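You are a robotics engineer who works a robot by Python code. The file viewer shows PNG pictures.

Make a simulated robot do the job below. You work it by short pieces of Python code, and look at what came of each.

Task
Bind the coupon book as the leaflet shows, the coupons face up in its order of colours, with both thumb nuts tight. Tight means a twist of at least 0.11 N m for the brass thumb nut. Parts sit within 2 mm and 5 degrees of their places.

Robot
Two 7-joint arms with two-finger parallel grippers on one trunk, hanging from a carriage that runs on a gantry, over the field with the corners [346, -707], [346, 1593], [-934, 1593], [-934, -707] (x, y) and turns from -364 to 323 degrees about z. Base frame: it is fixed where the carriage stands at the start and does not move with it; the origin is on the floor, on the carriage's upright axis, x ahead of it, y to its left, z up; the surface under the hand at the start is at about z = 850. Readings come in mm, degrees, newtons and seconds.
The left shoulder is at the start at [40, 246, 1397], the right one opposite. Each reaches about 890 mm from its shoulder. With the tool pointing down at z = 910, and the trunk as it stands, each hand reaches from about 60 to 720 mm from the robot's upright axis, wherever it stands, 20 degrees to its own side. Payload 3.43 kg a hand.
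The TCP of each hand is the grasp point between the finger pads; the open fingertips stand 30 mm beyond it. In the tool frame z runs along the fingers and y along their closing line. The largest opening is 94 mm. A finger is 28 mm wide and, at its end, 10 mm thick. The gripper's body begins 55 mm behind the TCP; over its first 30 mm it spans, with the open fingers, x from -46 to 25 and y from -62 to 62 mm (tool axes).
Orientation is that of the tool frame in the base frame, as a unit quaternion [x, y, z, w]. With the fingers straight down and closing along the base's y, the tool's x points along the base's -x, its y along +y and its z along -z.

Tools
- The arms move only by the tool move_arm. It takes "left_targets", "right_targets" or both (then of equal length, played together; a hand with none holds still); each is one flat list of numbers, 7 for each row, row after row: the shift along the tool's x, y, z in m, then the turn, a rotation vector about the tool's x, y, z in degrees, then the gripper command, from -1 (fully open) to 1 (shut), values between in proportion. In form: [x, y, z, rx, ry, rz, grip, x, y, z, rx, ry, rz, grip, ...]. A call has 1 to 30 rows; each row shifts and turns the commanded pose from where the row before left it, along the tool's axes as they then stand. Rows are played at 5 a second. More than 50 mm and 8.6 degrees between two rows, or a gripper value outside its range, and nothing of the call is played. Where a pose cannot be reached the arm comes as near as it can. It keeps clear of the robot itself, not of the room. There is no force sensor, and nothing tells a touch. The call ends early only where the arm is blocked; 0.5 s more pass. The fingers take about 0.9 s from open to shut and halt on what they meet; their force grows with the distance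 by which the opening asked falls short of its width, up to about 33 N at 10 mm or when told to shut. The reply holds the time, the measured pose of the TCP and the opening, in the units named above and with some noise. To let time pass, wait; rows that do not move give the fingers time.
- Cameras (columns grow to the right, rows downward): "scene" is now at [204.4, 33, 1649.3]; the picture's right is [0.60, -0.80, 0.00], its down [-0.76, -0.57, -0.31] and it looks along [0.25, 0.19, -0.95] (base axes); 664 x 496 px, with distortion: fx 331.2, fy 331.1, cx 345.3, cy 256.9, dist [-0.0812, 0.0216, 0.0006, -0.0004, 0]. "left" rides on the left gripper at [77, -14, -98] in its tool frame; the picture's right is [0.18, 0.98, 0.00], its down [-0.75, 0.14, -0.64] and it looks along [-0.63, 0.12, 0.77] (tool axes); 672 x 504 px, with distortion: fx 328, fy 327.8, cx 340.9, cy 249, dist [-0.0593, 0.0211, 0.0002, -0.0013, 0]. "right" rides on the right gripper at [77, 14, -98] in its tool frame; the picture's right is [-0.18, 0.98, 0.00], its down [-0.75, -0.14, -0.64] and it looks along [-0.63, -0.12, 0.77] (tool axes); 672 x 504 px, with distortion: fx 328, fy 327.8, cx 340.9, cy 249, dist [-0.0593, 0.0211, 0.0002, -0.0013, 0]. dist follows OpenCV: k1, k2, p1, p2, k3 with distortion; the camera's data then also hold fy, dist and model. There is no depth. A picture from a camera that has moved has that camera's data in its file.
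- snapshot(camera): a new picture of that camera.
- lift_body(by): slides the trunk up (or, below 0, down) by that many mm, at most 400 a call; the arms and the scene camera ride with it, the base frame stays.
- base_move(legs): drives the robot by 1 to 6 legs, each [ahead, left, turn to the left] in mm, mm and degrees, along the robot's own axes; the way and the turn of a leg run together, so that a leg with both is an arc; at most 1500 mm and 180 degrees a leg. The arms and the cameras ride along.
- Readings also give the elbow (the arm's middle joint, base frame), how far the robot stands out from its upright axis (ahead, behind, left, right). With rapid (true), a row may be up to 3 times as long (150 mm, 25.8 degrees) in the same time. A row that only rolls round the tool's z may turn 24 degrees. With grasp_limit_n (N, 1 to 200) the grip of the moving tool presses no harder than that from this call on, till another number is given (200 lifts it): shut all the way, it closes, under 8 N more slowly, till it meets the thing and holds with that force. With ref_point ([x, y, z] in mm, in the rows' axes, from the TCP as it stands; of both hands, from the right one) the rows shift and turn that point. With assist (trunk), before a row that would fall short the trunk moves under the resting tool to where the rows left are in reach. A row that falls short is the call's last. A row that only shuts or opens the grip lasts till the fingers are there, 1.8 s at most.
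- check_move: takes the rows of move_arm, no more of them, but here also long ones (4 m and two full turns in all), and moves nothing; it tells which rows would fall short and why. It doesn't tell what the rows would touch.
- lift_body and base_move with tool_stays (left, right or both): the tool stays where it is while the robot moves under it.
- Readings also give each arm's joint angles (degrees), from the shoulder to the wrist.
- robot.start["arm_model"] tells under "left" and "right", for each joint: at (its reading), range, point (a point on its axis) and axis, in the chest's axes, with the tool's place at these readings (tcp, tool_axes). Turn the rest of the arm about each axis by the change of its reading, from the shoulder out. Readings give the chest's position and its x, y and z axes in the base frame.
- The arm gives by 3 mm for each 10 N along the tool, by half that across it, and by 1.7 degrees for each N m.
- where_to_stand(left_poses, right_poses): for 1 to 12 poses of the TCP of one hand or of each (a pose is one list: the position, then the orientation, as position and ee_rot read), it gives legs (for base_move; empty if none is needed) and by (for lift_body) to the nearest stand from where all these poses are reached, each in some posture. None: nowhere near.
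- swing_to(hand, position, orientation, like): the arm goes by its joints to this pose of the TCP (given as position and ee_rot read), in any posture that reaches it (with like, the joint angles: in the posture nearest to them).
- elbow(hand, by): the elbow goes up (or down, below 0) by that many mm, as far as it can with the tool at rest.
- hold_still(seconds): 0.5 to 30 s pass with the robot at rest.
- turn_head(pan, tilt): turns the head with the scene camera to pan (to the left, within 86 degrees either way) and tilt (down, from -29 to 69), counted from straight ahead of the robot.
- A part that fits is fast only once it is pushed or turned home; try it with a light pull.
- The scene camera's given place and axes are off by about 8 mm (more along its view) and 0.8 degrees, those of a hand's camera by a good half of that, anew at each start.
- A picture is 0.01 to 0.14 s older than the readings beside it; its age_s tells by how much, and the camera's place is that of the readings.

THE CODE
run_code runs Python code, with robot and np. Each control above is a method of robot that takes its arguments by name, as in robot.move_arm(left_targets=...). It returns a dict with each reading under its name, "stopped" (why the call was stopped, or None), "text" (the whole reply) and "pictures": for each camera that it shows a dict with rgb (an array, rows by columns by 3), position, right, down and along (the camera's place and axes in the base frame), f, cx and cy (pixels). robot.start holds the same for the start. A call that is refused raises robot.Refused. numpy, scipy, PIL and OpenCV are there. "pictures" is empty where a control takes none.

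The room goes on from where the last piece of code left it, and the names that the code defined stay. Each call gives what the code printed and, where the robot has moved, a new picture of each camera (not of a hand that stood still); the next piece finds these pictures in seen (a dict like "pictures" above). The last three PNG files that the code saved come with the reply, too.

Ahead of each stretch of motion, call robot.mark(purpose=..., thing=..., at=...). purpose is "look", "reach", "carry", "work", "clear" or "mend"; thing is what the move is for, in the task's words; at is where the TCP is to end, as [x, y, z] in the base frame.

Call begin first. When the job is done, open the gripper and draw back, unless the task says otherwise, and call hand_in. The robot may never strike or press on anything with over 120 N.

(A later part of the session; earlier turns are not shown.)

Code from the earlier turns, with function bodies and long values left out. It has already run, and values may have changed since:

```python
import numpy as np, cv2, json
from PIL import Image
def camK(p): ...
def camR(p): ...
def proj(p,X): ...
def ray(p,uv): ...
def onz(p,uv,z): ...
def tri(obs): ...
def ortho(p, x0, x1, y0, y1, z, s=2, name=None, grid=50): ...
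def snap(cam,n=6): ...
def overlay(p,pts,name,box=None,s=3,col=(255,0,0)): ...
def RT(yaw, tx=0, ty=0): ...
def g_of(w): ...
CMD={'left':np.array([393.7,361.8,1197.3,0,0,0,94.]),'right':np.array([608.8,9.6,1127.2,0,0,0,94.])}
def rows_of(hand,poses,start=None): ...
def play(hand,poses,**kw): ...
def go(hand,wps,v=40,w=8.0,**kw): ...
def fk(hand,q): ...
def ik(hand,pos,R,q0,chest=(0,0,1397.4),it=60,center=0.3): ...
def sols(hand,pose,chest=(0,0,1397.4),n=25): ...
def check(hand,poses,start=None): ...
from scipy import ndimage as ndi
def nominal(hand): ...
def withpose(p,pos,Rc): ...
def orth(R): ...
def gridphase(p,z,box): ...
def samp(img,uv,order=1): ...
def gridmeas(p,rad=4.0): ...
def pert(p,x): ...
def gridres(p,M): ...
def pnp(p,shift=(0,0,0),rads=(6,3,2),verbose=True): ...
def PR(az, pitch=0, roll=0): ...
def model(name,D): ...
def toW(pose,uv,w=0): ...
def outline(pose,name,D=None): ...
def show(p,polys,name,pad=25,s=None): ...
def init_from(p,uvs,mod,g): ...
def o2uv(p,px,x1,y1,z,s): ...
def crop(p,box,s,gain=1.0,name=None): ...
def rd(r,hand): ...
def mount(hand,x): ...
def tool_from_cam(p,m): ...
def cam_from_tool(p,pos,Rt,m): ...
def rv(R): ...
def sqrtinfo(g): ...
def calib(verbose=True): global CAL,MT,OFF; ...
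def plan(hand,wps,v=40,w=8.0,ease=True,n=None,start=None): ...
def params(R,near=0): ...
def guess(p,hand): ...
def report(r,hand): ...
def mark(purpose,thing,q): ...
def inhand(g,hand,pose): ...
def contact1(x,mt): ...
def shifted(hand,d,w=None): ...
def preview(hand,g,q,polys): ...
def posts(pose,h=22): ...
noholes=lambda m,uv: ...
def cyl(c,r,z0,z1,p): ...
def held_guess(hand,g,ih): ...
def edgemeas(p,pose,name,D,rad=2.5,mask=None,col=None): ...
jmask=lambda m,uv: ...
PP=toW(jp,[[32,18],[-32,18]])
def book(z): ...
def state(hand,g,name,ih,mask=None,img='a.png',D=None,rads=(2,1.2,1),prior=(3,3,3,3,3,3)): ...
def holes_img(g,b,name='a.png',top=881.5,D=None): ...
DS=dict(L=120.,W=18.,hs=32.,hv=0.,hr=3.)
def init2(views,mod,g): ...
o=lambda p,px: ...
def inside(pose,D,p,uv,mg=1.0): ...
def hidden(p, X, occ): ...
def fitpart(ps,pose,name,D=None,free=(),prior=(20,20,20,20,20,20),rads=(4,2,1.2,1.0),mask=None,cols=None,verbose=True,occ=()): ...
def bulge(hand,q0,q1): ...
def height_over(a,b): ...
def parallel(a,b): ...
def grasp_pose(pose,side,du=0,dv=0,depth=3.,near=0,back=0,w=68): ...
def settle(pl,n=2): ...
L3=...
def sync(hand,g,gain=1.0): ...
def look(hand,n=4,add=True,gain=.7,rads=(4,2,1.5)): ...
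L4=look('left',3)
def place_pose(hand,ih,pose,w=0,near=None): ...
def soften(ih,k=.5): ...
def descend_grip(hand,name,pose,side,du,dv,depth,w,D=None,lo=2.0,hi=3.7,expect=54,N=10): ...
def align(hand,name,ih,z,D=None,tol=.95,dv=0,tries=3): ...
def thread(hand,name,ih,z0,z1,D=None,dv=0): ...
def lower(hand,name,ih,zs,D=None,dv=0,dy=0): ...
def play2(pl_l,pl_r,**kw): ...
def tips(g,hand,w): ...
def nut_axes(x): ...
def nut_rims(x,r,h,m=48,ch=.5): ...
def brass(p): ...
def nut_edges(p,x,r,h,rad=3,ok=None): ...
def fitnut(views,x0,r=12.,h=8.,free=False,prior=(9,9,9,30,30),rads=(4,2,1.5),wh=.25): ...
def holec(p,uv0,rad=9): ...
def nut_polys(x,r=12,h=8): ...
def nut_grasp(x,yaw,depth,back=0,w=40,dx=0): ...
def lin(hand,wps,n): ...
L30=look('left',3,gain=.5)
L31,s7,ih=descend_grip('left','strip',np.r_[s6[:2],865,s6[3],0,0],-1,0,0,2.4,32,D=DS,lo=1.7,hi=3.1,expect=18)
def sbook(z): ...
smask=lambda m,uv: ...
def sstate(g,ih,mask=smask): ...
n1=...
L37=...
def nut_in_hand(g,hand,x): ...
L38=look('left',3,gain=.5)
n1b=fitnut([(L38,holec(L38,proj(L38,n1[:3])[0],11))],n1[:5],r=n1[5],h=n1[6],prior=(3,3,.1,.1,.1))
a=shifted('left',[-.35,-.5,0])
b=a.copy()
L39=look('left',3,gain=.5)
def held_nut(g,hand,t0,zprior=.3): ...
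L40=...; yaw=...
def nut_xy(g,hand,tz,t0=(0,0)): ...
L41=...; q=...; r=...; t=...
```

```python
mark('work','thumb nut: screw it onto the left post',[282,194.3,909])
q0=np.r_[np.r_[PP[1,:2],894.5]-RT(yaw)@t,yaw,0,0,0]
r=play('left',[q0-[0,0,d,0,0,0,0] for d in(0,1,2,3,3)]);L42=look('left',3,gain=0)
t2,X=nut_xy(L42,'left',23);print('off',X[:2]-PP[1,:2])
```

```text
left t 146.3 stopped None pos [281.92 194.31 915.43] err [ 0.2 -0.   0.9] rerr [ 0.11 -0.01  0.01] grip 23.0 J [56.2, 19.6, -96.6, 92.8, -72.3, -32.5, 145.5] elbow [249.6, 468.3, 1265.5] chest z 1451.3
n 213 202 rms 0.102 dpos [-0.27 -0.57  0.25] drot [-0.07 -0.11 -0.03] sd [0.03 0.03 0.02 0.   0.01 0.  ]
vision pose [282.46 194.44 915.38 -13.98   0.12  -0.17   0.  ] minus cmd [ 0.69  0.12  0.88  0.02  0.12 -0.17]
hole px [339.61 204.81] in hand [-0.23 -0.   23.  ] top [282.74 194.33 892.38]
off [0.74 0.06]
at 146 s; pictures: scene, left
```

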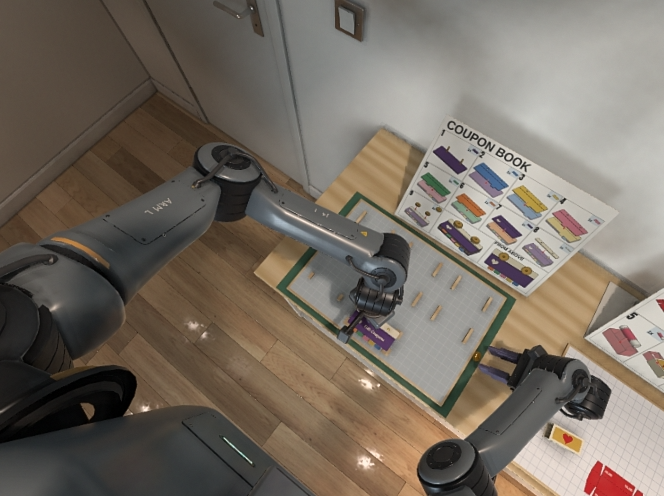

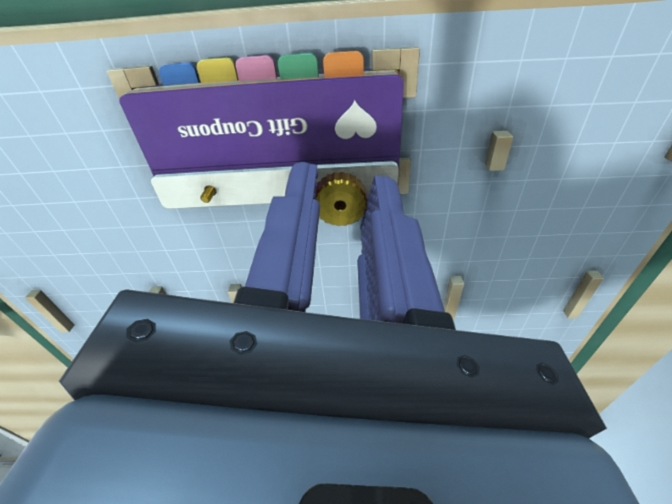

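```python
a=CMD['left']+[-.3,0,-.8,0,0,0,0]
r=play('left',[a,a-[0,0,.8,0,0,0,0]]);L43=look('left',3,gain=0)
t2,X=nut_xy(L43,'left',23);print('off',X[:2]-PP[1,:2])
```

```text
left t 147.0 stopped None pos [281.82 194.21 914.53] err [ 0.4 -0.1  1.6] rerr [ 0.1  -0.13  0.01] grip 23.0 J [56.1, 19.6, -96.7, 92.8, -72.1, -32.7, 145.5] elbow [250.5, 468.5, 1265.7] chest z 1451.3
n 205 195 rms 0.11 dpos [0.45 0.68 0.52] drot [-0.09 -0.13  0.02] sd [0.03 0.03 0.02 0.   0.01 0.  ]
vision pose [281.39 194.36 914.06 -13.98   0.14  -0.19   0.  ] minus cmd [-0.08  0.03  1.16  0.02  0.14 -0.19]
hole px [339.61 204.82] in hand [-0.23 -0.   23.  ] top [281.68 194.23 891.06]
off [-0.33 -0.04]
at 147 s; pictures: scene
```

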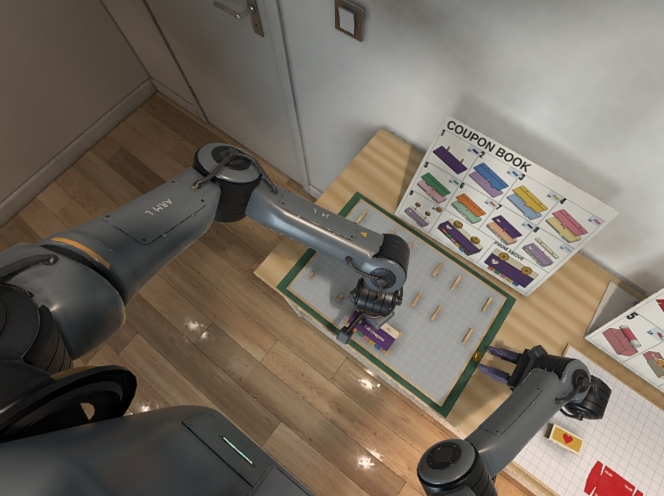

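```python
a=CMD['left']+[.1,0,-.8,0,0,0,0]
r=play('left',[a,a-[0,0,.8,0,0,0,0]]);L44=look('left',3,gain=0)
t2,X=nut_xy(L44,'left',23);print('off',X[:2]-PP[1,:2])
```

```text
left t 147.7 stopped None pos [280.42 193.61 913.43] err [-1.1 -0.7  2.1] rerr [0.   0.   0.01] grip 23.0 J [55.9, 19.5, -96.7, 92.4, -71.9, -32.8, 145.1] elbow [249.6, 468.1, 1264.1] chest z 1451.3
n 199 186 rms 0.097 dpos [-0.83  1.03 -0.34] drot [-0.05 -0.07  0.03] sd [0.03 0.03 0.02 0.   0.01 0.  ]
vision pose [281.71 194.43 912.   -13.98   0.07  -0.17   0.  ] minus cmd [ 0.15  0.1   0.7   0.02  0.07 -0.17]
hole px [339.57 204.84] in hand [-0.25 -0.01 23.  ] top [282.01 194.31 889.  ]
off [0.01 0.04]
at 148 s; pictures: scene
```

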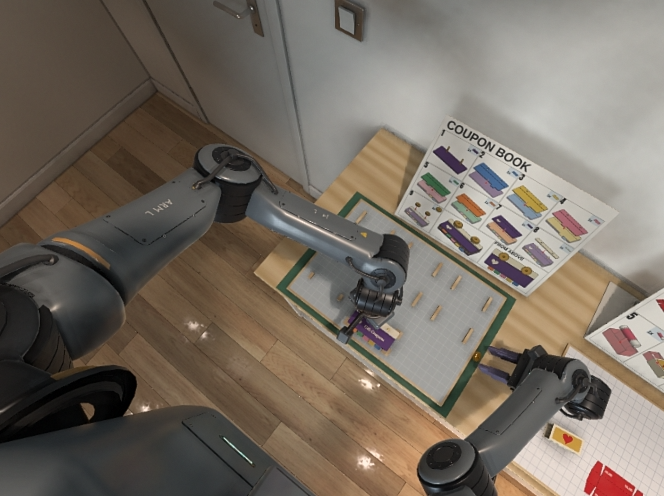

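```python
a=CMD['left']+[0,0,-.9,0,0,0,0]
r=play('left',[a,a-[0,0,.9,0,0,0,0]]);L45=look('left',3,gain=0)
t2,X=nut_xy(L45,'left',23);print('off',X[:2]-PP[1,:2])
```

```text
left t 148.3 stopped None pos [280.72 193.61 912.93] err [-0.8 -0.7  3.4] rerr [ 0.11 -0.01  0.01] grip 23.0 J [55.9, 19.5, -96.7, 92.3, -71.7, -32.7, 144.9] elbow [249.6, 468.1, 1264.1] chest z 1451.4
n 199 187 rms 0.091 dpos [-0.84  1.04 -0.32] drot [-0.05 -0.09  0.03] sd [0.03 0.03 0.03 0.   0.01 0.  ]
vision pose [282.01 194.45 911.52 -14.     0.11  -0.18   0.  ] minus cmd [ 0.44  0.12  2.02  0.    0.11 -0.18]
hole px [339.6  204.99] in hand [-0.32  0.01 23.  ] top [282.38 194.32 888.53]
off [0.38 0.05]
at 148 s; pictures: scene
```

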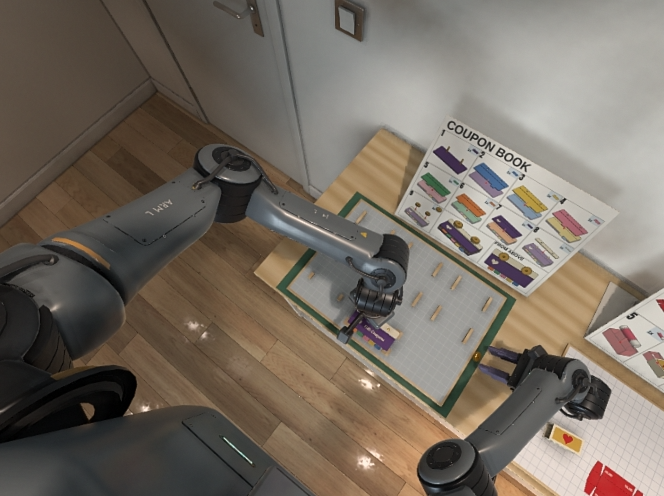

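```python
_rows_of=rows_of
def rows_of(hand,poses,start=None):
    R_=np.round(_rows_of(hand,poses,start),7);R_[np.abs(R_)<2e-7]=0;return R_
def roll(hand,deg,step=20,w=None):
    n=int(np.ceil(abs(deg)/step))+1;st=np.ones(n);st[0]=st[-1]=.5;u=np.cumsum(st)/st.sum()
    q=np.tile(CMD[hand],(n,1));q[:,3]+=deg*u
    if w is not None:q[:,6]=w
    return q
r=play('left',roll('left',-150));L46=look('left',3,gain=0)
t2,X=nut_xy(L46,'left',23);print('off',X[:2]-PP[1,:2])
```

```text
left t 150.5 stopped None pos [281.82 193.81 911.03] err [ 0.3 -0.5  1.5] rerr [ 0.16 -0.32  0.02] grip 21.9 J [76.6, 10.2, -126.4, 95.3, -52.4, -16.3, 9.5] elbow [302.7, 422.4, 1356.8] chest z 1451.5
n 164 154 rms 0.048 dpos [-0.   -0.28  0.16] drot [-0.02  0.14  0.07] sd [0.05 0.03 0.03 0.01 0.02 0.  ]
vision pose [ 281.37  194.14  910.13 -163.89    0.15   -0.28    0.  ] minus cmd [-0.2  -0.19  0.63  0.11  0.15 -0.28]
hole px [339.33 207.4 ] in hand [-1.59  0.12 23.  ] top [279.75 193.6  887.14]
off [-2.25 -0.67]
at 151 s; pictures: scene, left
```

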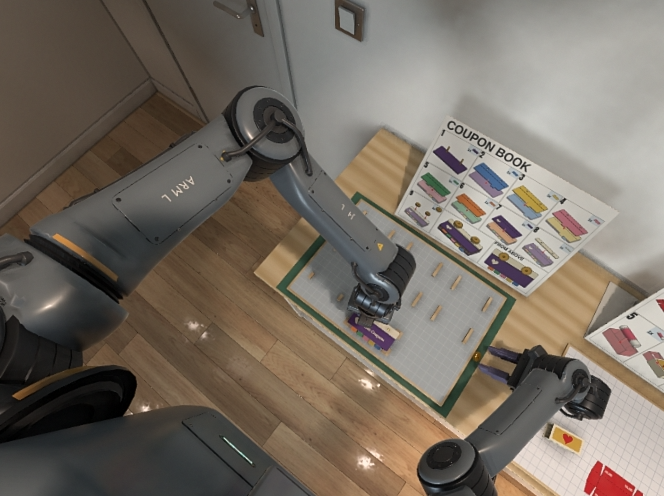

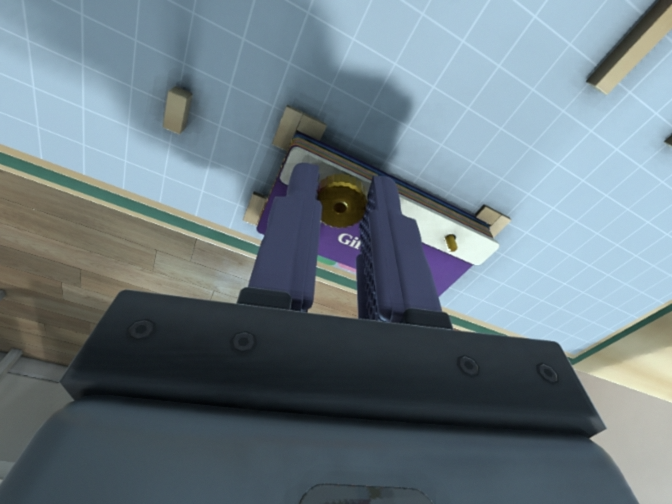

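```python
g2=dict(L46);g2['rgb']=np.clip(L46['rgb']*1.6,0,255).astype(np.uint8)
overlay(g2,outline(sbook(873.9)+[.4,0,0,0,0,0],'strip',DS)[:1]+cyl(PP[0],2.5,874,881,L46)+nut_polys(np.r_[PP[1,:2],888.5,0,0],11.9,8.6),'a.png',(240,95,520,285),5)
Image.fromarray(np.hstack([crop(L45,(295,155,390,245),7,1.8),crop(L46,(295,155,390,245),7,2.4)])).save('b.png')
x=fitpart([L46],sbook(874),'strip',DS,mask=lambda m,uv:m[4]==2 or (m[0]<-5 and m[4]==0) ,rads=(2,1.2),prior=(3,3,3,3,1,.3))
```

```text
strip [281.79 161.88 874.24 -89.75  -0.3    0.67] {} n [31] mad 0.06 sd [0.42 0.1  0.85 0.36 0.73 0.49]
at 151 s; pictures: a.png, b.png
```

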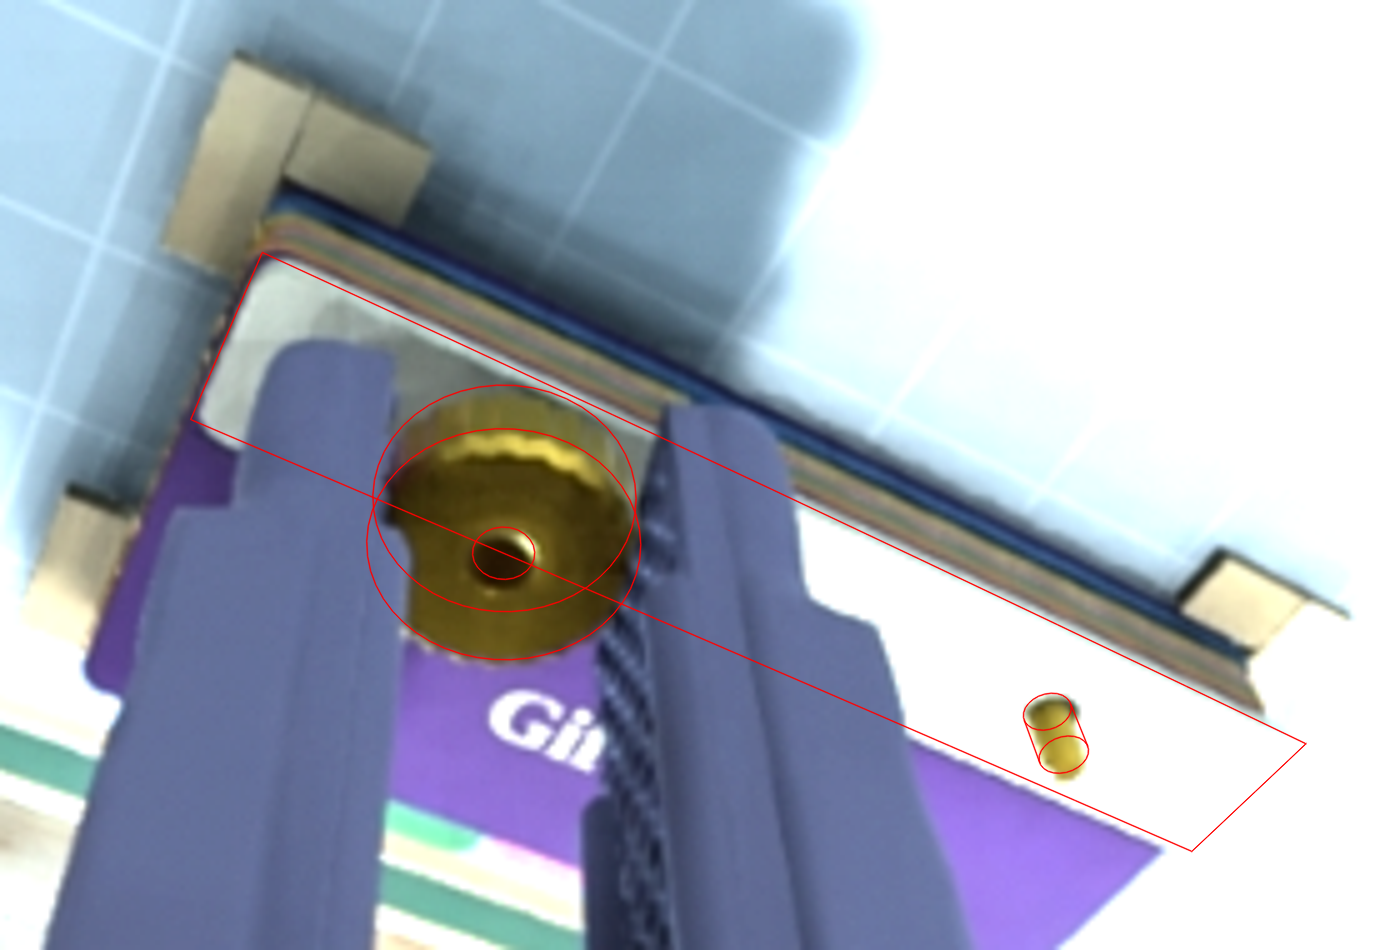

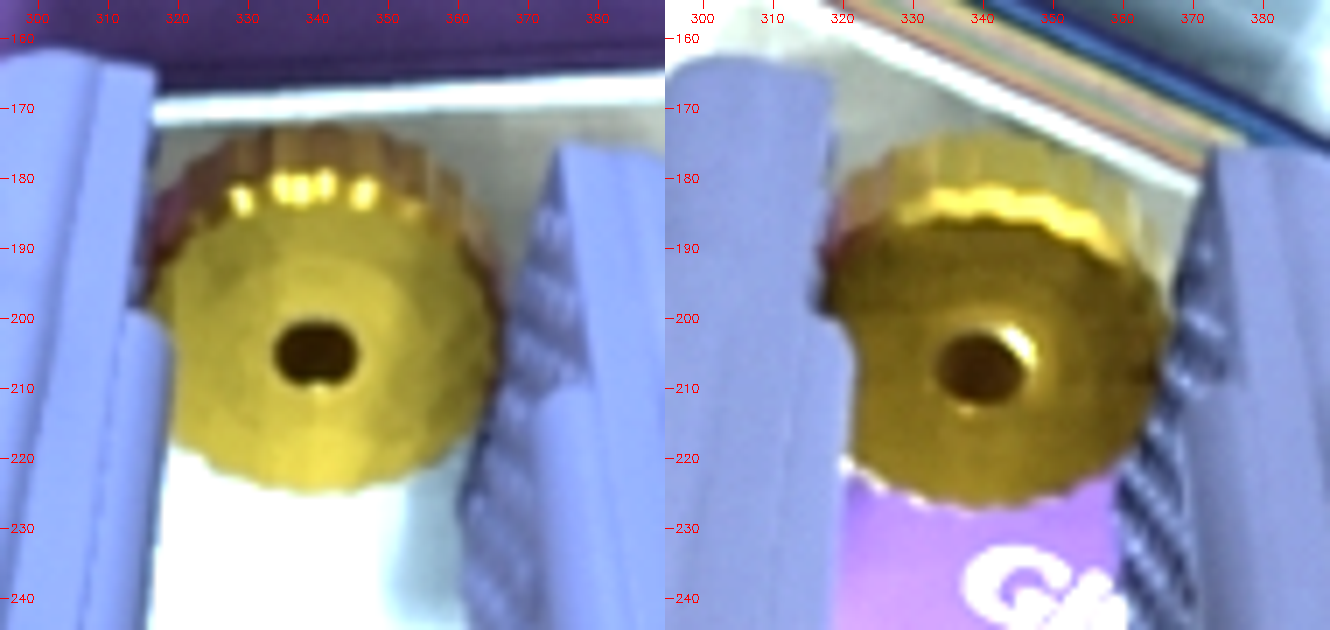

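```python
def rim_profile(g,X,rs=(11.2,12.4),n=720,z=-.6):
    th=np.linspace(0,2*np.pi,n,endpoint=False);B=brass(g);out=[]
    for r_ in np.linspace(*rs,7):
        uv=proj(g,np.c_[X[0]+r_*np.cos(th),X[1]+r_*np.sin(th),np.full(n,X[2]+z)]);out.append(samp(B,uv,3))
    return th,np.mean(out,0)
def teeth(g,X,span=60,ks=range(16,40)):
    th,pr=rim_profile(g,X);d=X[:2]-g['position'][:2];a=np.arctan2(d[1],d[0]);dd=np.angle(np.exp(1j*(th-a)))
    w=np.where(np.abs(dd)<np.radians(span),np.cos(dd/np.radians(span)*np.pi/2)**1,0);hp=pr-ndi.gaussian_filter1d(pr,16,mode='wrap')
    return {k:np.sum(w*hp*np.exp(-1j*k*th))/w.sum() for k in ks}
for g in(L3,L4,L30,L31,L37,L38):
    T=teeth(g,n1[:3],85);k=max(T,key=lambda k:abs(T[k]));print(k,round(abs(T[k]),4),[ (j,round(abs(T[j]),4),round(np.degrees(-np.angle(T[j]))/j,1)) for j in(22,24,26,28,30)])
def top_from_hole(g,z,uv0):
    return onz(g,holec(g,uv0,11),z-.4)[0]+[0,0,.4]
for g,z in((L39,865.7),(L41,895.6),(L44,889),(L45,888.6),(L46,888.6)):
    X=top_from_hole(g,z,(339.5,206));T=teeth(g,X,50);print(X,[ (j,round(abs(T[j]),4),round(np.degrees(-np.angle(T[j]))/j,1)) for j in(22,24,26,28,30)])
```

```text
24 0.0192 [(22, np.float64(0.0075), np.float64(6.4)), (24, np.float64(0.0192), np.float64(1.6)), (26, np.float64(0.008), np.float64(-2.3)), (28, np.float64(0.0002), np.float64(-6.1)), (30, np.float64(0.0013), np.float64(3.1))]
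24 0.0196 [(22, np.float64(0.0061), np.float64(6.0)), (24, np.float64(0.0196), np.float64(1.6)), (26, np.float64(0.0092), np.float64(-2.3)), (28, np.float64(0.0016), np.float64(-4.8)), (30, np.float64(0.002), np.float64(3.9))]
25 0.0057 [(22, np.float64(0.0011), np.float64(0.1)), (24, np.float64(0.0051), np.float64(1.7)), (26, np.float64(0.0047), np.float64(-0.6)), (28, np.float64(0.0026), np.float64(-3.0)), (30, np.float64(0.0012), np.float64(-5.7))]
25 0.0062 [(22, np.float64(0.0003), np.float64(-1.4)), (24, np.float64(0.0052), np.float64(1.4)), (26, np.float64(0.0057), np.float64(-0.8)), (28, np.float64(0.0035), np.float64(-2.5)), (30, np.float64(0.0008), np.float64(-3.9))]
24 0.0081 [(22, np.float64(0.0027), np.float64(2.7)), (24, np.float64(0.0081), np.float64(1.8)), (26, np.float64(0.0024), np.float64(1.2)), (28, np.float64(0.0009), np.float64(-5.3)), (30, np.float64(0.0006), np.float64(-2.9))]
24 0.0097 [(22, np.float64(0.0039), np.float64(3.7)), (24, np.float64(0.0097), np.float64(1.8)), (26, np.float64(0.004), np.float64(0.2)), (28, np.float64(0.0003), np.float64(3.3)), (30, np.float64(0.001), np.float64(0.7))]
[393.47 318.86 865.7 ] [(22, np.float64(0.0062), np.float64(3.7)), (24, np.float64(0.0083), np.float64(2.3)), (26, np.float64(0.0064), np.float64(1.3)), (28, np.float64(0.0024), np.float64(0.8)), (30, np.float64(0.001), np.float64(3.0))]
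[282.14 194.53 895.6 ] [(22, np.float64(0.0063), np.float64(-6.8)), (24, np.float64(0.0076), np.float64(-6.7)), (26, np.float64(0.0046), np.float64(-6.7)), (28, np.float64(0.001), np.float64(-6.3)), (30, np.float64(0.0004), np.float64(-2.7))]
[282.01 194.31 889.  ] [(22, np.float64(0.0083), np.float64(-6.6)), (24, np.float64(0.0093), np.float64(-6.4)), (26, np.float64(0.0054), np.float64(-6.4)), (28, np.float64(0.0009), np.float64(5.7)), (30, np.float64(0.0009), np.float64(0.6))]
[282.34 194.32 888.6 ] [(22, np.float64(0.0057), np.float64(-6.2)), (24, np.float64(0.0069), np.float64(-6.2)), (26, np.float64(0.0041), np.float64(-6.2)), (28, np.float64(0.0007), np.float64(-5.8)), (30, np.float64(0.0003), np.float64(-0.4))]
[280.62 194.03 888.6 ] [(22, np.float64(0.0064), np.float64(7.8)), (24, np.float64(0.006), np.float64(-6.3)), (26, np.float64(0.0031), np.float64(-4.9)), (28, np.float64(0.0015), np.float64(-5.4)), (30, np.float64(0.0009), np.float64(-4.9))]
at 151 s; pictures: none, as the robot has not moved
```

```python
a=CMD['left']+[.5,.05,-.9,0,0,0,0]
r=play('left',[a]);r=play('left',roll('left',-142.5));L47=look('left',3,gain=0)
t2,X=nut_xy(L47,'left',22)
def phase(g,z,uv0=(339.5,206)):
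    X=top_from_hole(g,z,uv0);T=teeth(g,X,50,[24])[24];print('top',X,'teeth',round(abs(T),4),'phase',round(np.degrees(-np.angle(T))/24,1));return X
phase(L47,888.5)
Image.fromarray(np.hstack([crop(L46,(295,155,390,245),7,2.4),crop(L47,(295,155,390,245),7,2.0)])).save('b.png')
```

```text
left t 151.0 stopped None pos [281.62 194.31 911.33] err [-0.4 -0.1  2.7] rerr [ 0.16 -0.32 -0.1 ] grip 21.9 J [76.5, 10.2, -126.4, 95.2, -52.4, -16.3, 9.4] elbow [303.0, 419.3, 1353.4] chest z 1451.6
left t 153.1 stopped None pos [281.62 194.71 911.13] err [-0.4  0.3  2.5] rerr [-0.15  0.05  0.01] grip 21.9 J [77.8, 9.0, -128.8, 95.1, -50.3, -15.2, -132.1] elbow [304.9, 415.0, 1362.3] chest z 1452.9
n 116 106 rms 0.08 dpos [ 1.01  0.08 -0.27] drot [ 0.   -0.    0.09] sd [0.04 0.08 0.06 0.02 0.01 0.01]
vision pose [ 282.13  194.94  909.32 -306.4    -0.16    0.06    0.  ] minus cmd [ 0.07  0.56  0.72  0.1  -0.16  0.06]
hole px [339.86 206.98] in hand [-0.68  0.2  22.  ] top [282.31 195.62 887.32]
top [281.97 194.92 888.5 ] teeth 0.0082 phase 1.1
at 153 s; pictures: scene, left, b.png
```

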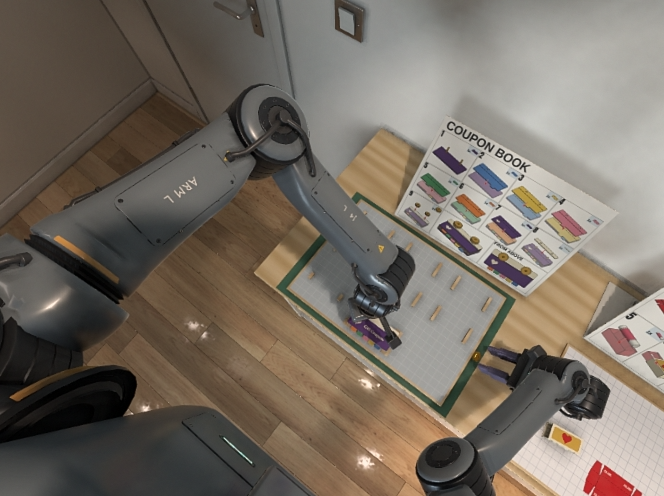

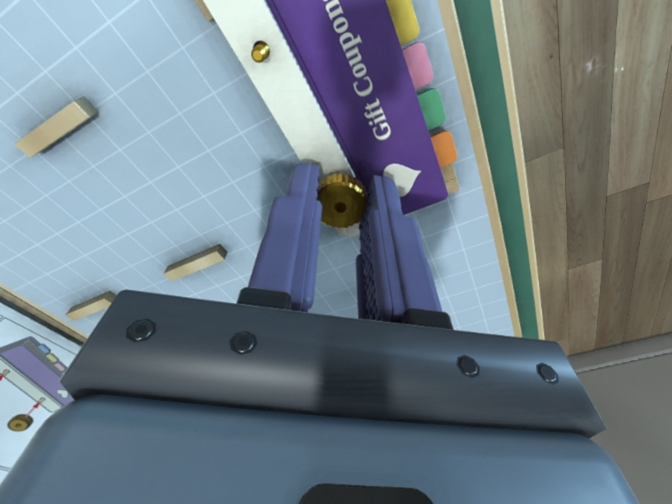

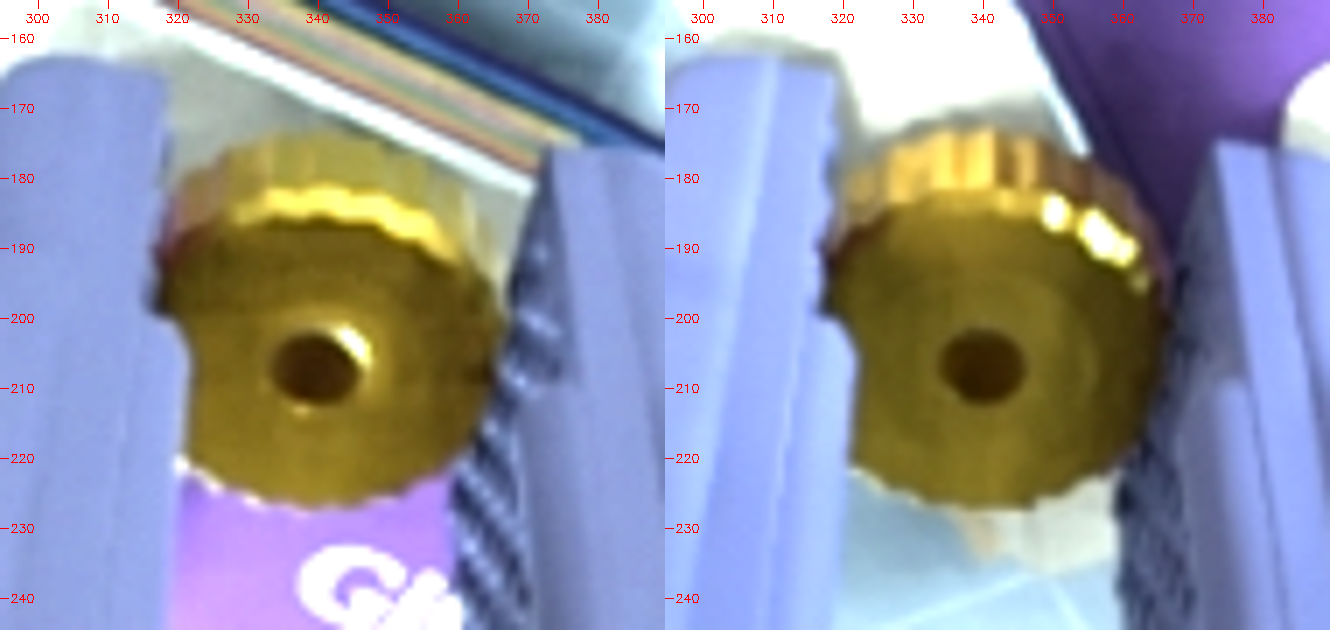

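```python
b=CMD['left'].copy();b[6]=36
r=play('left',[b]);L48=look('left',3,gain=0)
pl=roll('left',296,step=23);res=check('left',pl)
if 'every row' in res['text']:
    r=play('left',pl);L49=look('left',3,gain=0)
    def hp(g,k=1,z=887.5): return holec(g,proj(g,np.r_[PP[k,:2],z])[0],11)
    X,e=tri([(L48,hp(L48)),(L49,hp(L49))]);print('hole',X+[0,0,.4],e)
    x=fitnut([(L48,hp(L48)),(L49,hp(L49))],np.r_[X+[0,0,.4],0,0],r=11.7,h=8.6,prior=(3,3,3,8,8))
    phase(L48,X[2]+.4);phase(L49,X[2]+.4)
    Image.fromarray(np.hstack([crop(L48,(295,155,390,245),7,2.0),crop(L49,(295,155,390,245),7,2.0)])).save('b.png')
```

```text
left t 153.8 stopped None pos [281.62 194.71 911.13] err [-0.4  0.3  2.5] rerr [-0.15  0.05  0.01] grip 35.5 J [77.8, 9.0, -128.8, 95.1, -50.3, -15.2, -132.1] elbow [303.7, 416.6, 1365.4] chest z 1453.0
n 112 102 rms 0.085 dpos [ 0.85  0.1  -0.16] drot [ 0.    0.01 -0.01] sd [0.04 0.08 0.06 0.02 0.01 0.01]
vision pose [ 282.09  194.99  909.43 -306.52   -0.18    0.06   36.  ] minus cmd [ 0.03  0.61  0.83 -0.02 -0.18  0.06]
every row is in reach
left t 157.0 stopped None pos [282.02 193.91 909.33] err [-0.  -0.5  0.7] rerr [ 0.01  0.11 -0.29] grip 35.5 J [51.8, 19.7, -91.4, 90.9, -74.6, -35.8, 146.2] elbow [236.1, 469.5, 1246.2] chest z 1451.3
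n 183 173 rms 0.143 dpos [-0.28 -0.05 -0.45] drot [-0.07 -0.07  0.05] sd [0.03 0.03 0.03 0.01 0.01 0.  ]
vision pose [281.75 194.87 908.9  -10.18  -0.07   0.08  36.  ] minus cmd [-0.32  0.49  0.3   0.32 -0.07  0.08]
hole [281.79 194.68 888.62] [0.10625937191289059, 0.1063978916351547]
nut [282.32 194.8  887.68   4.66   1.62  11.7    8.6 ] n [57, 58] mad 0.63 sd [0.1  0.08 0.14 0.96 0.9  0.01 0.01]
top [281.75 194.65 888.62] teeth 0.0097 phase 0.7
top [281.84 194.7  888.62] teeth 0.0091 phase 1.4
at 157 s; pictures: scene, left, b.png
```

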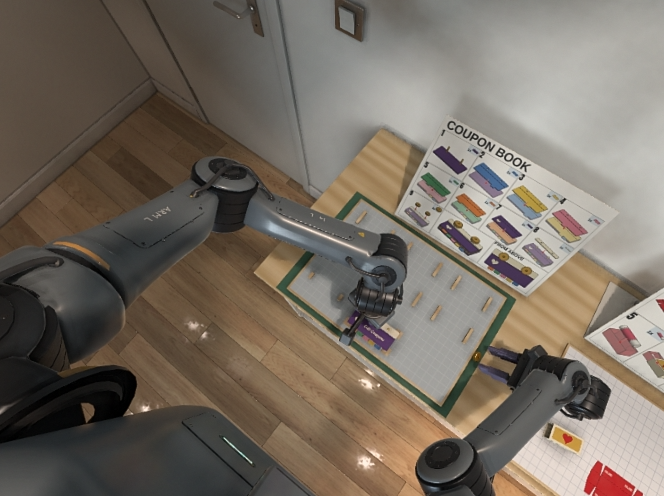

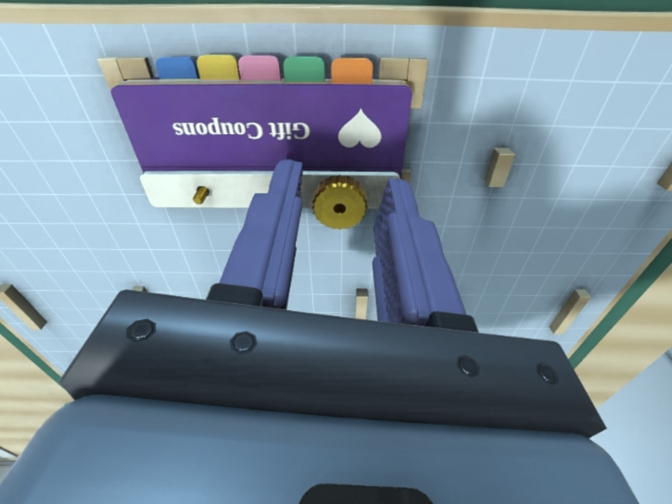

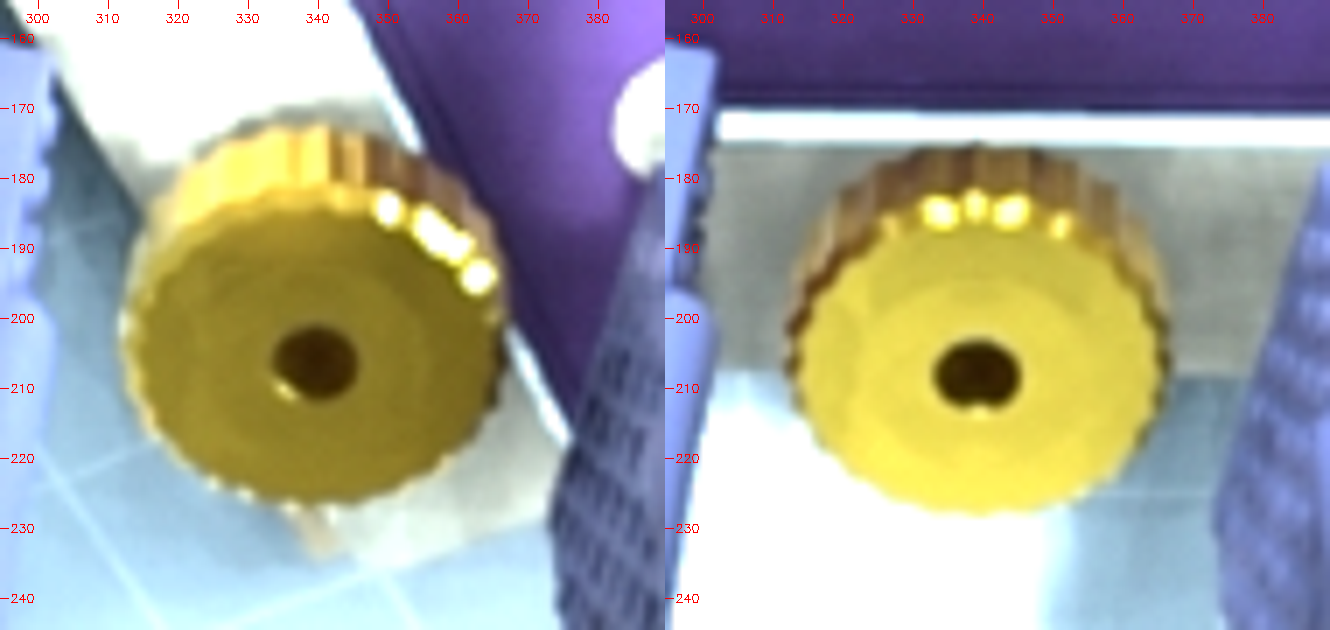

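```python
def stroke(hand,k,deg=-322.5,press=1.2,N=10,wopen=36,back=True,step=23):
    b=CMD[hand].copy();b[6]=0;c=b-[0,0,press,0,0,0,0]
    play(hand,[b,c] if press else [b],grasp_limit_n=N)
    r=play(hand,roll(hand,deg,step));ga=look(hand,2,gain=0,add=False)
    b=CMD[hand].copy();b[6]=wopen
    play(hand,[b]);gb=look(hand,3,gain=0,add=False)
    return ga,gb
def measure(gs,k,z):
    obs=[(g,holec(g,proj(g,np.r_[PP[k,:2],z])[0],11)) for g in gs];X,e=tri(obs);X=X+[0,0,.4];print('NUT TOP',X,np.round(e,2));return X
res=check('left',roll('left',-322.5,23))
if 'every row' in res['text']:
    ga,gb=stroke('left',1)
    phase(ga,888);phase(gb,888)
    r=play('left',roll('left',322.5,23));gc=look('left',3,gain=0,add=False)
    X=measure([gb,gc],1,888);phase(gc,X[2]);
```

```text
every row is in reach
left t 158.6 stopped None pos [282.52 195.01 909.43] err [0.5 0.6 2. ] rerr [0.   0.   0.05] grip 23.4 J [51.9, 19.7, -91.4, 90.8, -74.4, -35.7, 145.5] elbow [239.1, 467.1, 1248.6] chest z 1451.4
left t 162.2 stopped None pos [283.32 194.51 908.03] err [1.3 0.1 0.6] rerr [-0.19  0.31  0.07] grip 23.4 J [79.9, 7.0, -132.1, 95.3, -47.6, -13.3, -156.5] elbow [308.4, 404.9, 1372.5] chest z 1451.0
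n 151 146 rms 0.106 dpos [ 0.19 -0.65  0.51] drot [-0.05 -0.06  0.2 ] sd [0.03 0.05 0.04 0.01 0.01 0.01]
vision pose [ 282.94  194.27  907.47 -332.85   -0.15    0.22    0.  ] minus cmd [ 0.87 -0.1   0.07  0.15 -0.15  0.22]
left t 163.0 stopped None pos [281.92 192.91 908.03] err [-0.1 -1.5  0.6] rerr [-0.19  0.31  0.07] grip 36.4 J [79.9, 6.9, -132.0, 95.3, -47.7, -13.4, -156.4] elbow [308.4, 404.9, 1372.5] chest z 1451.0
n 147 141 rms 0.099 dpos [-0.54  0.35 -0.15] drot [ 0.02 -0.1  -0.04] sd [0.03 0.05 0.04 0.01 0.01 0.01]
vision pose [ 282.57  193.41  907.53 -333.01   -0.15    0.21   36.  ] minus cmd [ 0.51 -0.97  0.13 -0.01 -0.15  0.21]
top [281.93 193.86 888.  ] teeth 0.0106 phase -5.8
top [281.78 193.89 888.  ] teeth 0.0104 phase -5.7
left t 166.6 stopped None pos [281.92 194.71 907.73] err [-0.1  0.3  0.3] rerr [ 0.14  0.22 -0.17] grip 36.4 J [50.7, 19.8, -89.8, 90.5, -75.1, -36.4, 145.0] elbow [230.5, 472.8, 1243.2] chest z 1451.1
n 185 175 rms 0.128 dpos [-0.18  1.18  0.19] drot [-0.07 -0.18 -0.05] sd [0.03 0.03 0.02 0.01 0.01 0.  ]
vision pose [282.99 194.67 908.03 -10.26   0.14   0.19  36.  ] minus cmd [0.92 0.29 0.63 0.24 0.14 0.19]
NUT TOP [281.84 193.93 887.91] [0.03 0.04]
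top [281.86 193.93 887.91] teeth 0.0084 phase -5.3
at 167 s; pictures: scene
```

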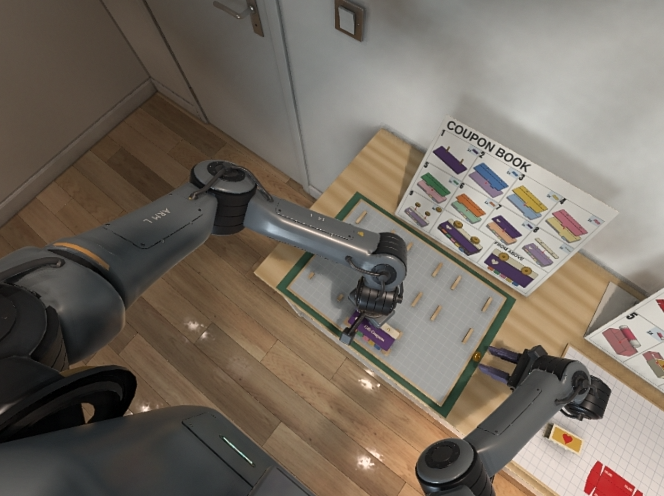

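```python
CMD['left'][:2]+=[.3,0]
a=CMD['left'].copy();a[:2]=[282.0,194.25];print(a-CMD['left']);play('left',[a]) if False else None
CMD['left'][:2]-=[.3,0]
for i in range(2):
    ga,gb=stroke('left',1,press=.4)
    phase(gb,887.2-.7*i)
    r=play('left',roll('left',322.5,23));gc=look('left',3,gain=0,add=False)
    X0=X;X=measure([gb,gc],1,X[2]-.7);phase(gc,X[2]);print('sank',X0[2]-X[2])
    if X0[2]-X[2]<.5:break
```

```text
[-0.37 -0.13  0.    0.    0.    0.    0.  ]
left t 168.6 stopped None pos [282.02 194.31 907.63] err [-0.  -0.1  0.6] rerr [ 0.12  0.1  -0.17] grip 22.9 J [50.6, 19.8, -89.8, 90.5, -75.0, -36.6, 145.0] elbow [231.5, 471.1, 1239.8] chest z 1451.1
left t 172.4 stopped None pos [281.72 194.31 908.43] err [-0.3 -0.1  1.4] rerr [-0.14  0.08  0.29] grip 23.0 J [80.7, 6.2, -133.6, 95.5, -46.1, -12.9, -156.0] elbow [309.0, 398.6, 1376.2] chest z 1453.7
n 152 147 rms 0.109 dpos [-0.22  0.49 -0.04] drot [-0.03  0.   -0.03] sd [0.03 0.05 0.04 0.01 0.01 0.01]
vision pose [ 282.26  194.34  907.97 -333.26   -0.01    0.24    0.  ] minus cmd [ 0.19 -0.04  0.97 -0.26 -0.01  0.24]
left t 173.1 stopped None pos [281.62 194.31 908.33] err [-0.4 -0.1  1.3] rerr [0.03 0.36 0.04] grip 35.5 J [80.6, 6.3, -133.5, 95.5, -46.1, -12.9, -155.8] elbow [311.0, 400.8, 1376.0] chest z 1453.7
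n 147 143 rms 0.112 dpos [-0.57  0.13 -0.5 ] drot [-0.09 -0.05  0.02] sd [0.03 0.05 0.04 0.01 0.01 0.01]
vision pose [ 282.19  194.31  907.88 -333.01    0.01    0.26   36.  ] minus cmd [ 0.13 -0.06  0.88 -0.01  0.01  0.26]
top [281.9  193.94 887.2 ] teeth 0.0109 phase -0.2
left t 176.8 stopped None pos [282.72 195.41 906.63] err [ 0.7  1.  -0.4] rerr [ 0.01  0.11 -0.17] grip 35.5 J [50.9, 19.7, -90.4, 90.5, -74.7, -36.4, 145.1] elbow [232.4, 469.3, 1241.8] chest z 1450.8
n 181 171 rms 0.14 dpos [ 0.02 -0.4   0.03] drot [-0.12 -0.06 -0.12] sd [0.03 0.03 0.03 0.01 0.01 0.  ]
vision pose [281.94 193.88 907.09 -10.3    0.15   0.1   36.  ] minus cmd [-0.13 -0.5   0.09  0.2   0.15  0.1 ]
NUT TOP [281.96 193.99 887.1 ] [0.03 0.03]
top [281.98 193.99 887.1 ] teeth 0.0083 phase 0.1
sank 0.8136455471351383
left t 178.7 stopped None pos [282.72 195.51 906.43] err [ 0.7  1.1 -0.2] rerr [0.12 0.1  0.05] grip 21.9 J [50.9, 19.7, -90.4, 90.5, -74.6, -36.4, 144.8] elbow [232.4, 469.3, 1241.8] chest z 1450.8
left t 182.3 stopped None pos [283.12 194.71 907.13] err [1.1 0.3 0.5] rerr [-0.08  0.33  0.18] grip 22.1 J [79.6, 7.4, -131.8, 95.2, -47.6, -13.6, -157.2] elbow [308.2, 407.4, 1367.8] chest z 1450.8
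n 147 141 rms 0.102 dpos [-0.01  0.28 -1.73] drot [ 0.   -0.1   0.09] sd [0.03 0.06 0.04 0.01 0.01 0.01]
vision pose [ 282.68  194.69  906.26 -333.21   -0.02    0.26    0.  ] minus cmd [ 0.61  0.32 -0.34 -0.21 -0.02  0.26]
left t 183.0 stopped None pos [283.12 194.71 907.53] err [1.1 0.3 0.9] rerr [-0.05  0.22  0.4 ] grip 35.9 J [79.6, 7.4, -131.8, 95.3, -47.6, -13.6, -157.2] elbow [306.9, 406.7, 1368.6] chest z 1450.8
n 145 139 rms 0.103 dpos [ 0.02  0.29 -1.67] drot [ 0.   -0.1   0.07] sd [0.03 0.06 0.04 0.01 0.01 0.01]
vision pose [ 282.67  194.65  906.62 -333.26   -0.02    0.25   36.  ] minus cmd [ 0.61  0.27  0.02 -0.26 -0.02  0.25]
top [282.53 194.61 886.5 ] teeth 0.0104 phase 5.2
left t 186.9 stopped None pos [281.42 194.41 907.23] err [-0.6  0.   0.6] rerr [ 0.12  0.1  -0.06] grip 35.9 J [49.1, 20.0, -88.0, 90.2, -75.4, -37.8, 143.5] elbow [227.4, 469.5, 1237.2] chest z 1452.8
n 181 172 rms 0.147 dpos [ 0.76  0.4  -0.55] drot [ 0.04 -0.05 -0.06] sd [0.03 0.03 0.03 0.01 0.01 0.  ]
vision pose [282.32 194.77 906.84 -10.5    0.29   0.05  36.  ] minus cmd [0.25 0.39 0.24 0.   0.29 0.05]
NUT TOP [282.59 194.66 886.41] [0.03 0.03]
top [282.6  194.66 886.41] teeth 0.0086 phase 5.2
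sank 0.6917633574248612
at 187 s; pictures: scene
```

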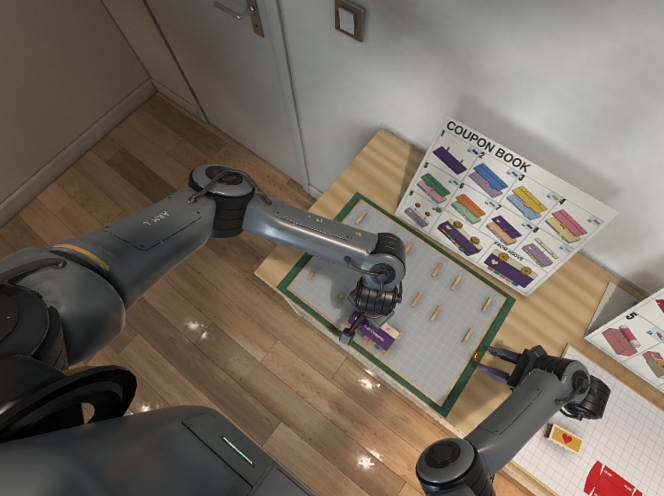

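```python
def relphase(g,hand,z):
    X=top_from_hole(g,z,proj(g,np.r_[PP[1 if hand=='left' else 0,:2],z])[0]);T=teeth(g,X,50,[24])[24];ph=np.degrees(-np.angle(T))/24
    pos,R=tool_from_cam(g,MT[hand]);yw=params(R,CMD[hand][3])[0]
    print('top',X,'teeth',round(abs(T),4),'phase',round(ph,1),'yaw',round(yw,2),'yaw-cmd',round(yw-CMD[hand][3],2),'nut minus hand',round((ph-yw+7.5)%15-7.5,1));return ph
b=CMD['left'].copy();b[6]=0
r=play('left',[b,b-[0,0,.3,0,0,0,0]],grasp_limit_n=10);g=look('left',2,gain=0,add=False);relphase(g,'left',886.4)
r=play('left',roll('left',-200,23));g=look('left',2,gain=0,add=False);relphase(g,'left',886);
```

```text
left t 188.5 stopped None pos [281.62 194.51 907.13] err [-0.4  0.1  0.8] rerr [ 0.12  0.1  -0.06] grip 22.6 J [49.1, 20.0, -88.0, 90.1, -75.4, -37.8, 143.5] elbow [227.4, 469.5, 1237.2] chest z 1452.8
n 188 178 rms 0.14 dpos [ 0.63  0.34 -0.55] drot [ 0.04 -0.05 -0.05] sd [0.03 0.03 0.03 0.01 0.01 0.  ]
vision pose [282.32 194.87 906.76 -10.48   0.26   0.03   0.  ] minus cmd [0.26 0.49 0.46 0.02 0.26 0.03]
top [282.65 194.62 886.4 ] teeth 0.0078 phase 5.6 yaw -10.48 yaw-cmd 0.02 nut minus hand 1.0
left t 190.9 stopped None pos [283.42 192.91 907.03] err [ 1.4 -1.5  0.7] rerr [-0.11  0.03 -0.01] grip 22.0 J [76.4, 9.9, -127.2, 94.7, -51.3, -16.1, -37.4] elbow [303.7, 417.8, 1356.4] chest z 1450.9
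n 121 109 rms 0.059 dpos [-1.83  0.17  0.8 ] drot [ 0.18  0.05 -0.04] sd [0.06 0.04 0.03 0.01 0.02 0.01]
vision pose [ 282.35  193.71  906.14 -210.48   -0.17   -0.05    0.  ] minus cmd [ 0.28 -0.67 -0.16  0.02 -0.17 -0.05]
top [281.75 193.71 886.  ] teeth 0.0083 phase -7.1 yaw -210.48 yaw-cmd 0.02 nut minus hand -6.6
at 191 s; pictures: scene, left
```

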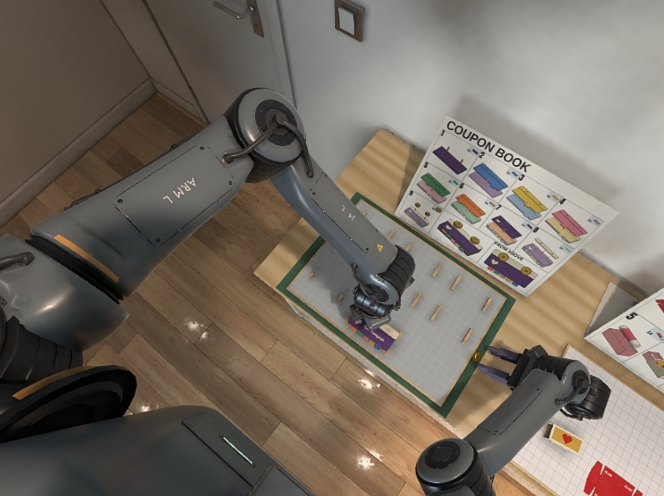

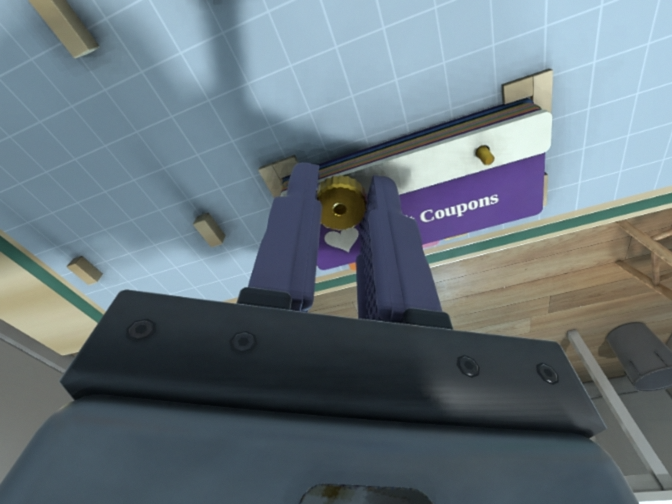

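```python
r=play('left',roll('left',-22.5,12));g=look('left',2,gain=0,add=False);relphase(g,'left',886);
```

```text
left t 191.9 stopped None pos [282.92 193.41 907.13] err [ 0.9 -1.   0.8] rerr [-0.1   0.05 -0.28] grip 22.4 J [76.1, 9.9, -127.1, 94.4, -51.3, -16.3, -59.8] elbow [303.7, 417.8, 1356.4] chest z 1454.6
n 110 107 rms 0.113 dpos [ 0.11  0.76 -1.44] drot [0.05 0.01 0.13] sd [0.07 0.04 0.04 0.01 0.02 0.01]
vision pose [ 281.91  194.37  906.2  -232.63   -0.1     0.01    0.  ] minus cmd [-0.16 -0.01 -0.1   0.37 -0.1   0.01]
top [281.77 193.81 886.  ] teeth 0.007 phase 4.1 yaw -232.63 yaw-cmd 0.37 nut minus hand -3.2
at 192 s; pictures: scene, left
```

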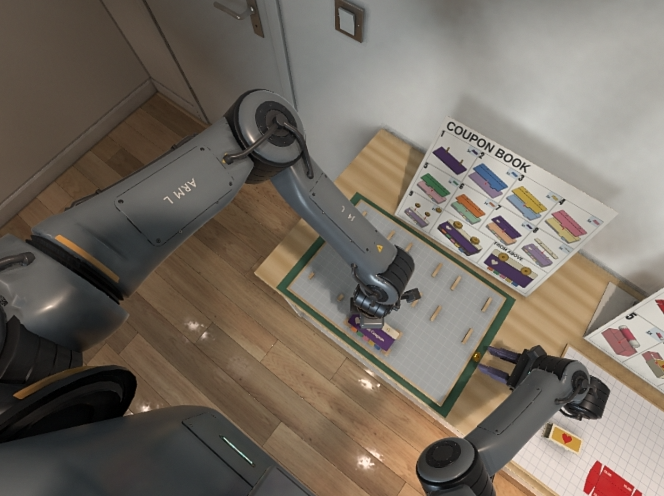

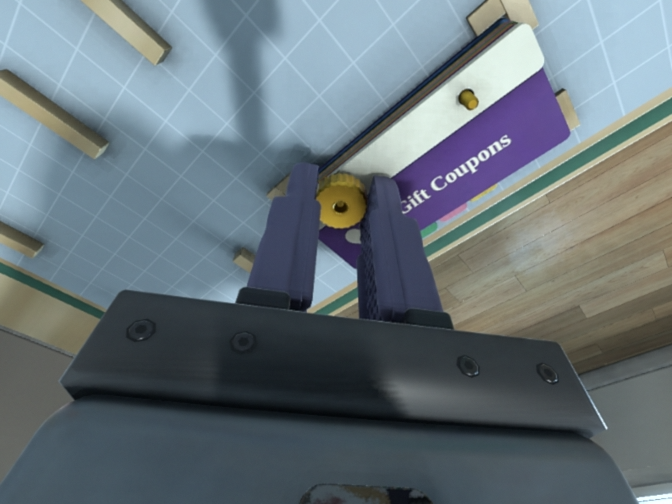

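```python
r=play('left',roll('left',-10,6));g=look('left',3,gain=0,add=False);relphase(g,'left',886);
```

```text
left t 193.2 stopped None pos [281.92 194.11 907.93] err [-0.1 -0.3  1.6] rerr [ 0.14 -0.22 -0.07] grip 23.3 J [76.8, 9.3, -127.9, 94.7, -50.9, -16.0, -69.1] elbow [300.5, 416.1, 1354.3] chest z 1452.2
n 103 101 rms 0.113 dpos [-1.19  1.48  0.15] drot [ 0.08 -0.05  0.08] sd [0.08 0.05 0.05 0.02 0.03 0.01]
vision pose [ 281.89  194.8   906.36 -242.85    0.13   -0.08    0.  ] minus cmd [-0.18  0.43  0.06  0.15  0.13 -0.08]
top [281.94 193.95 886.  ] teeth 0.0096 phase 4.0 yaw -242.85 yaw-cmd 0.15 nut minus hand 6.9
at 193 s; pictures: scene, left
```

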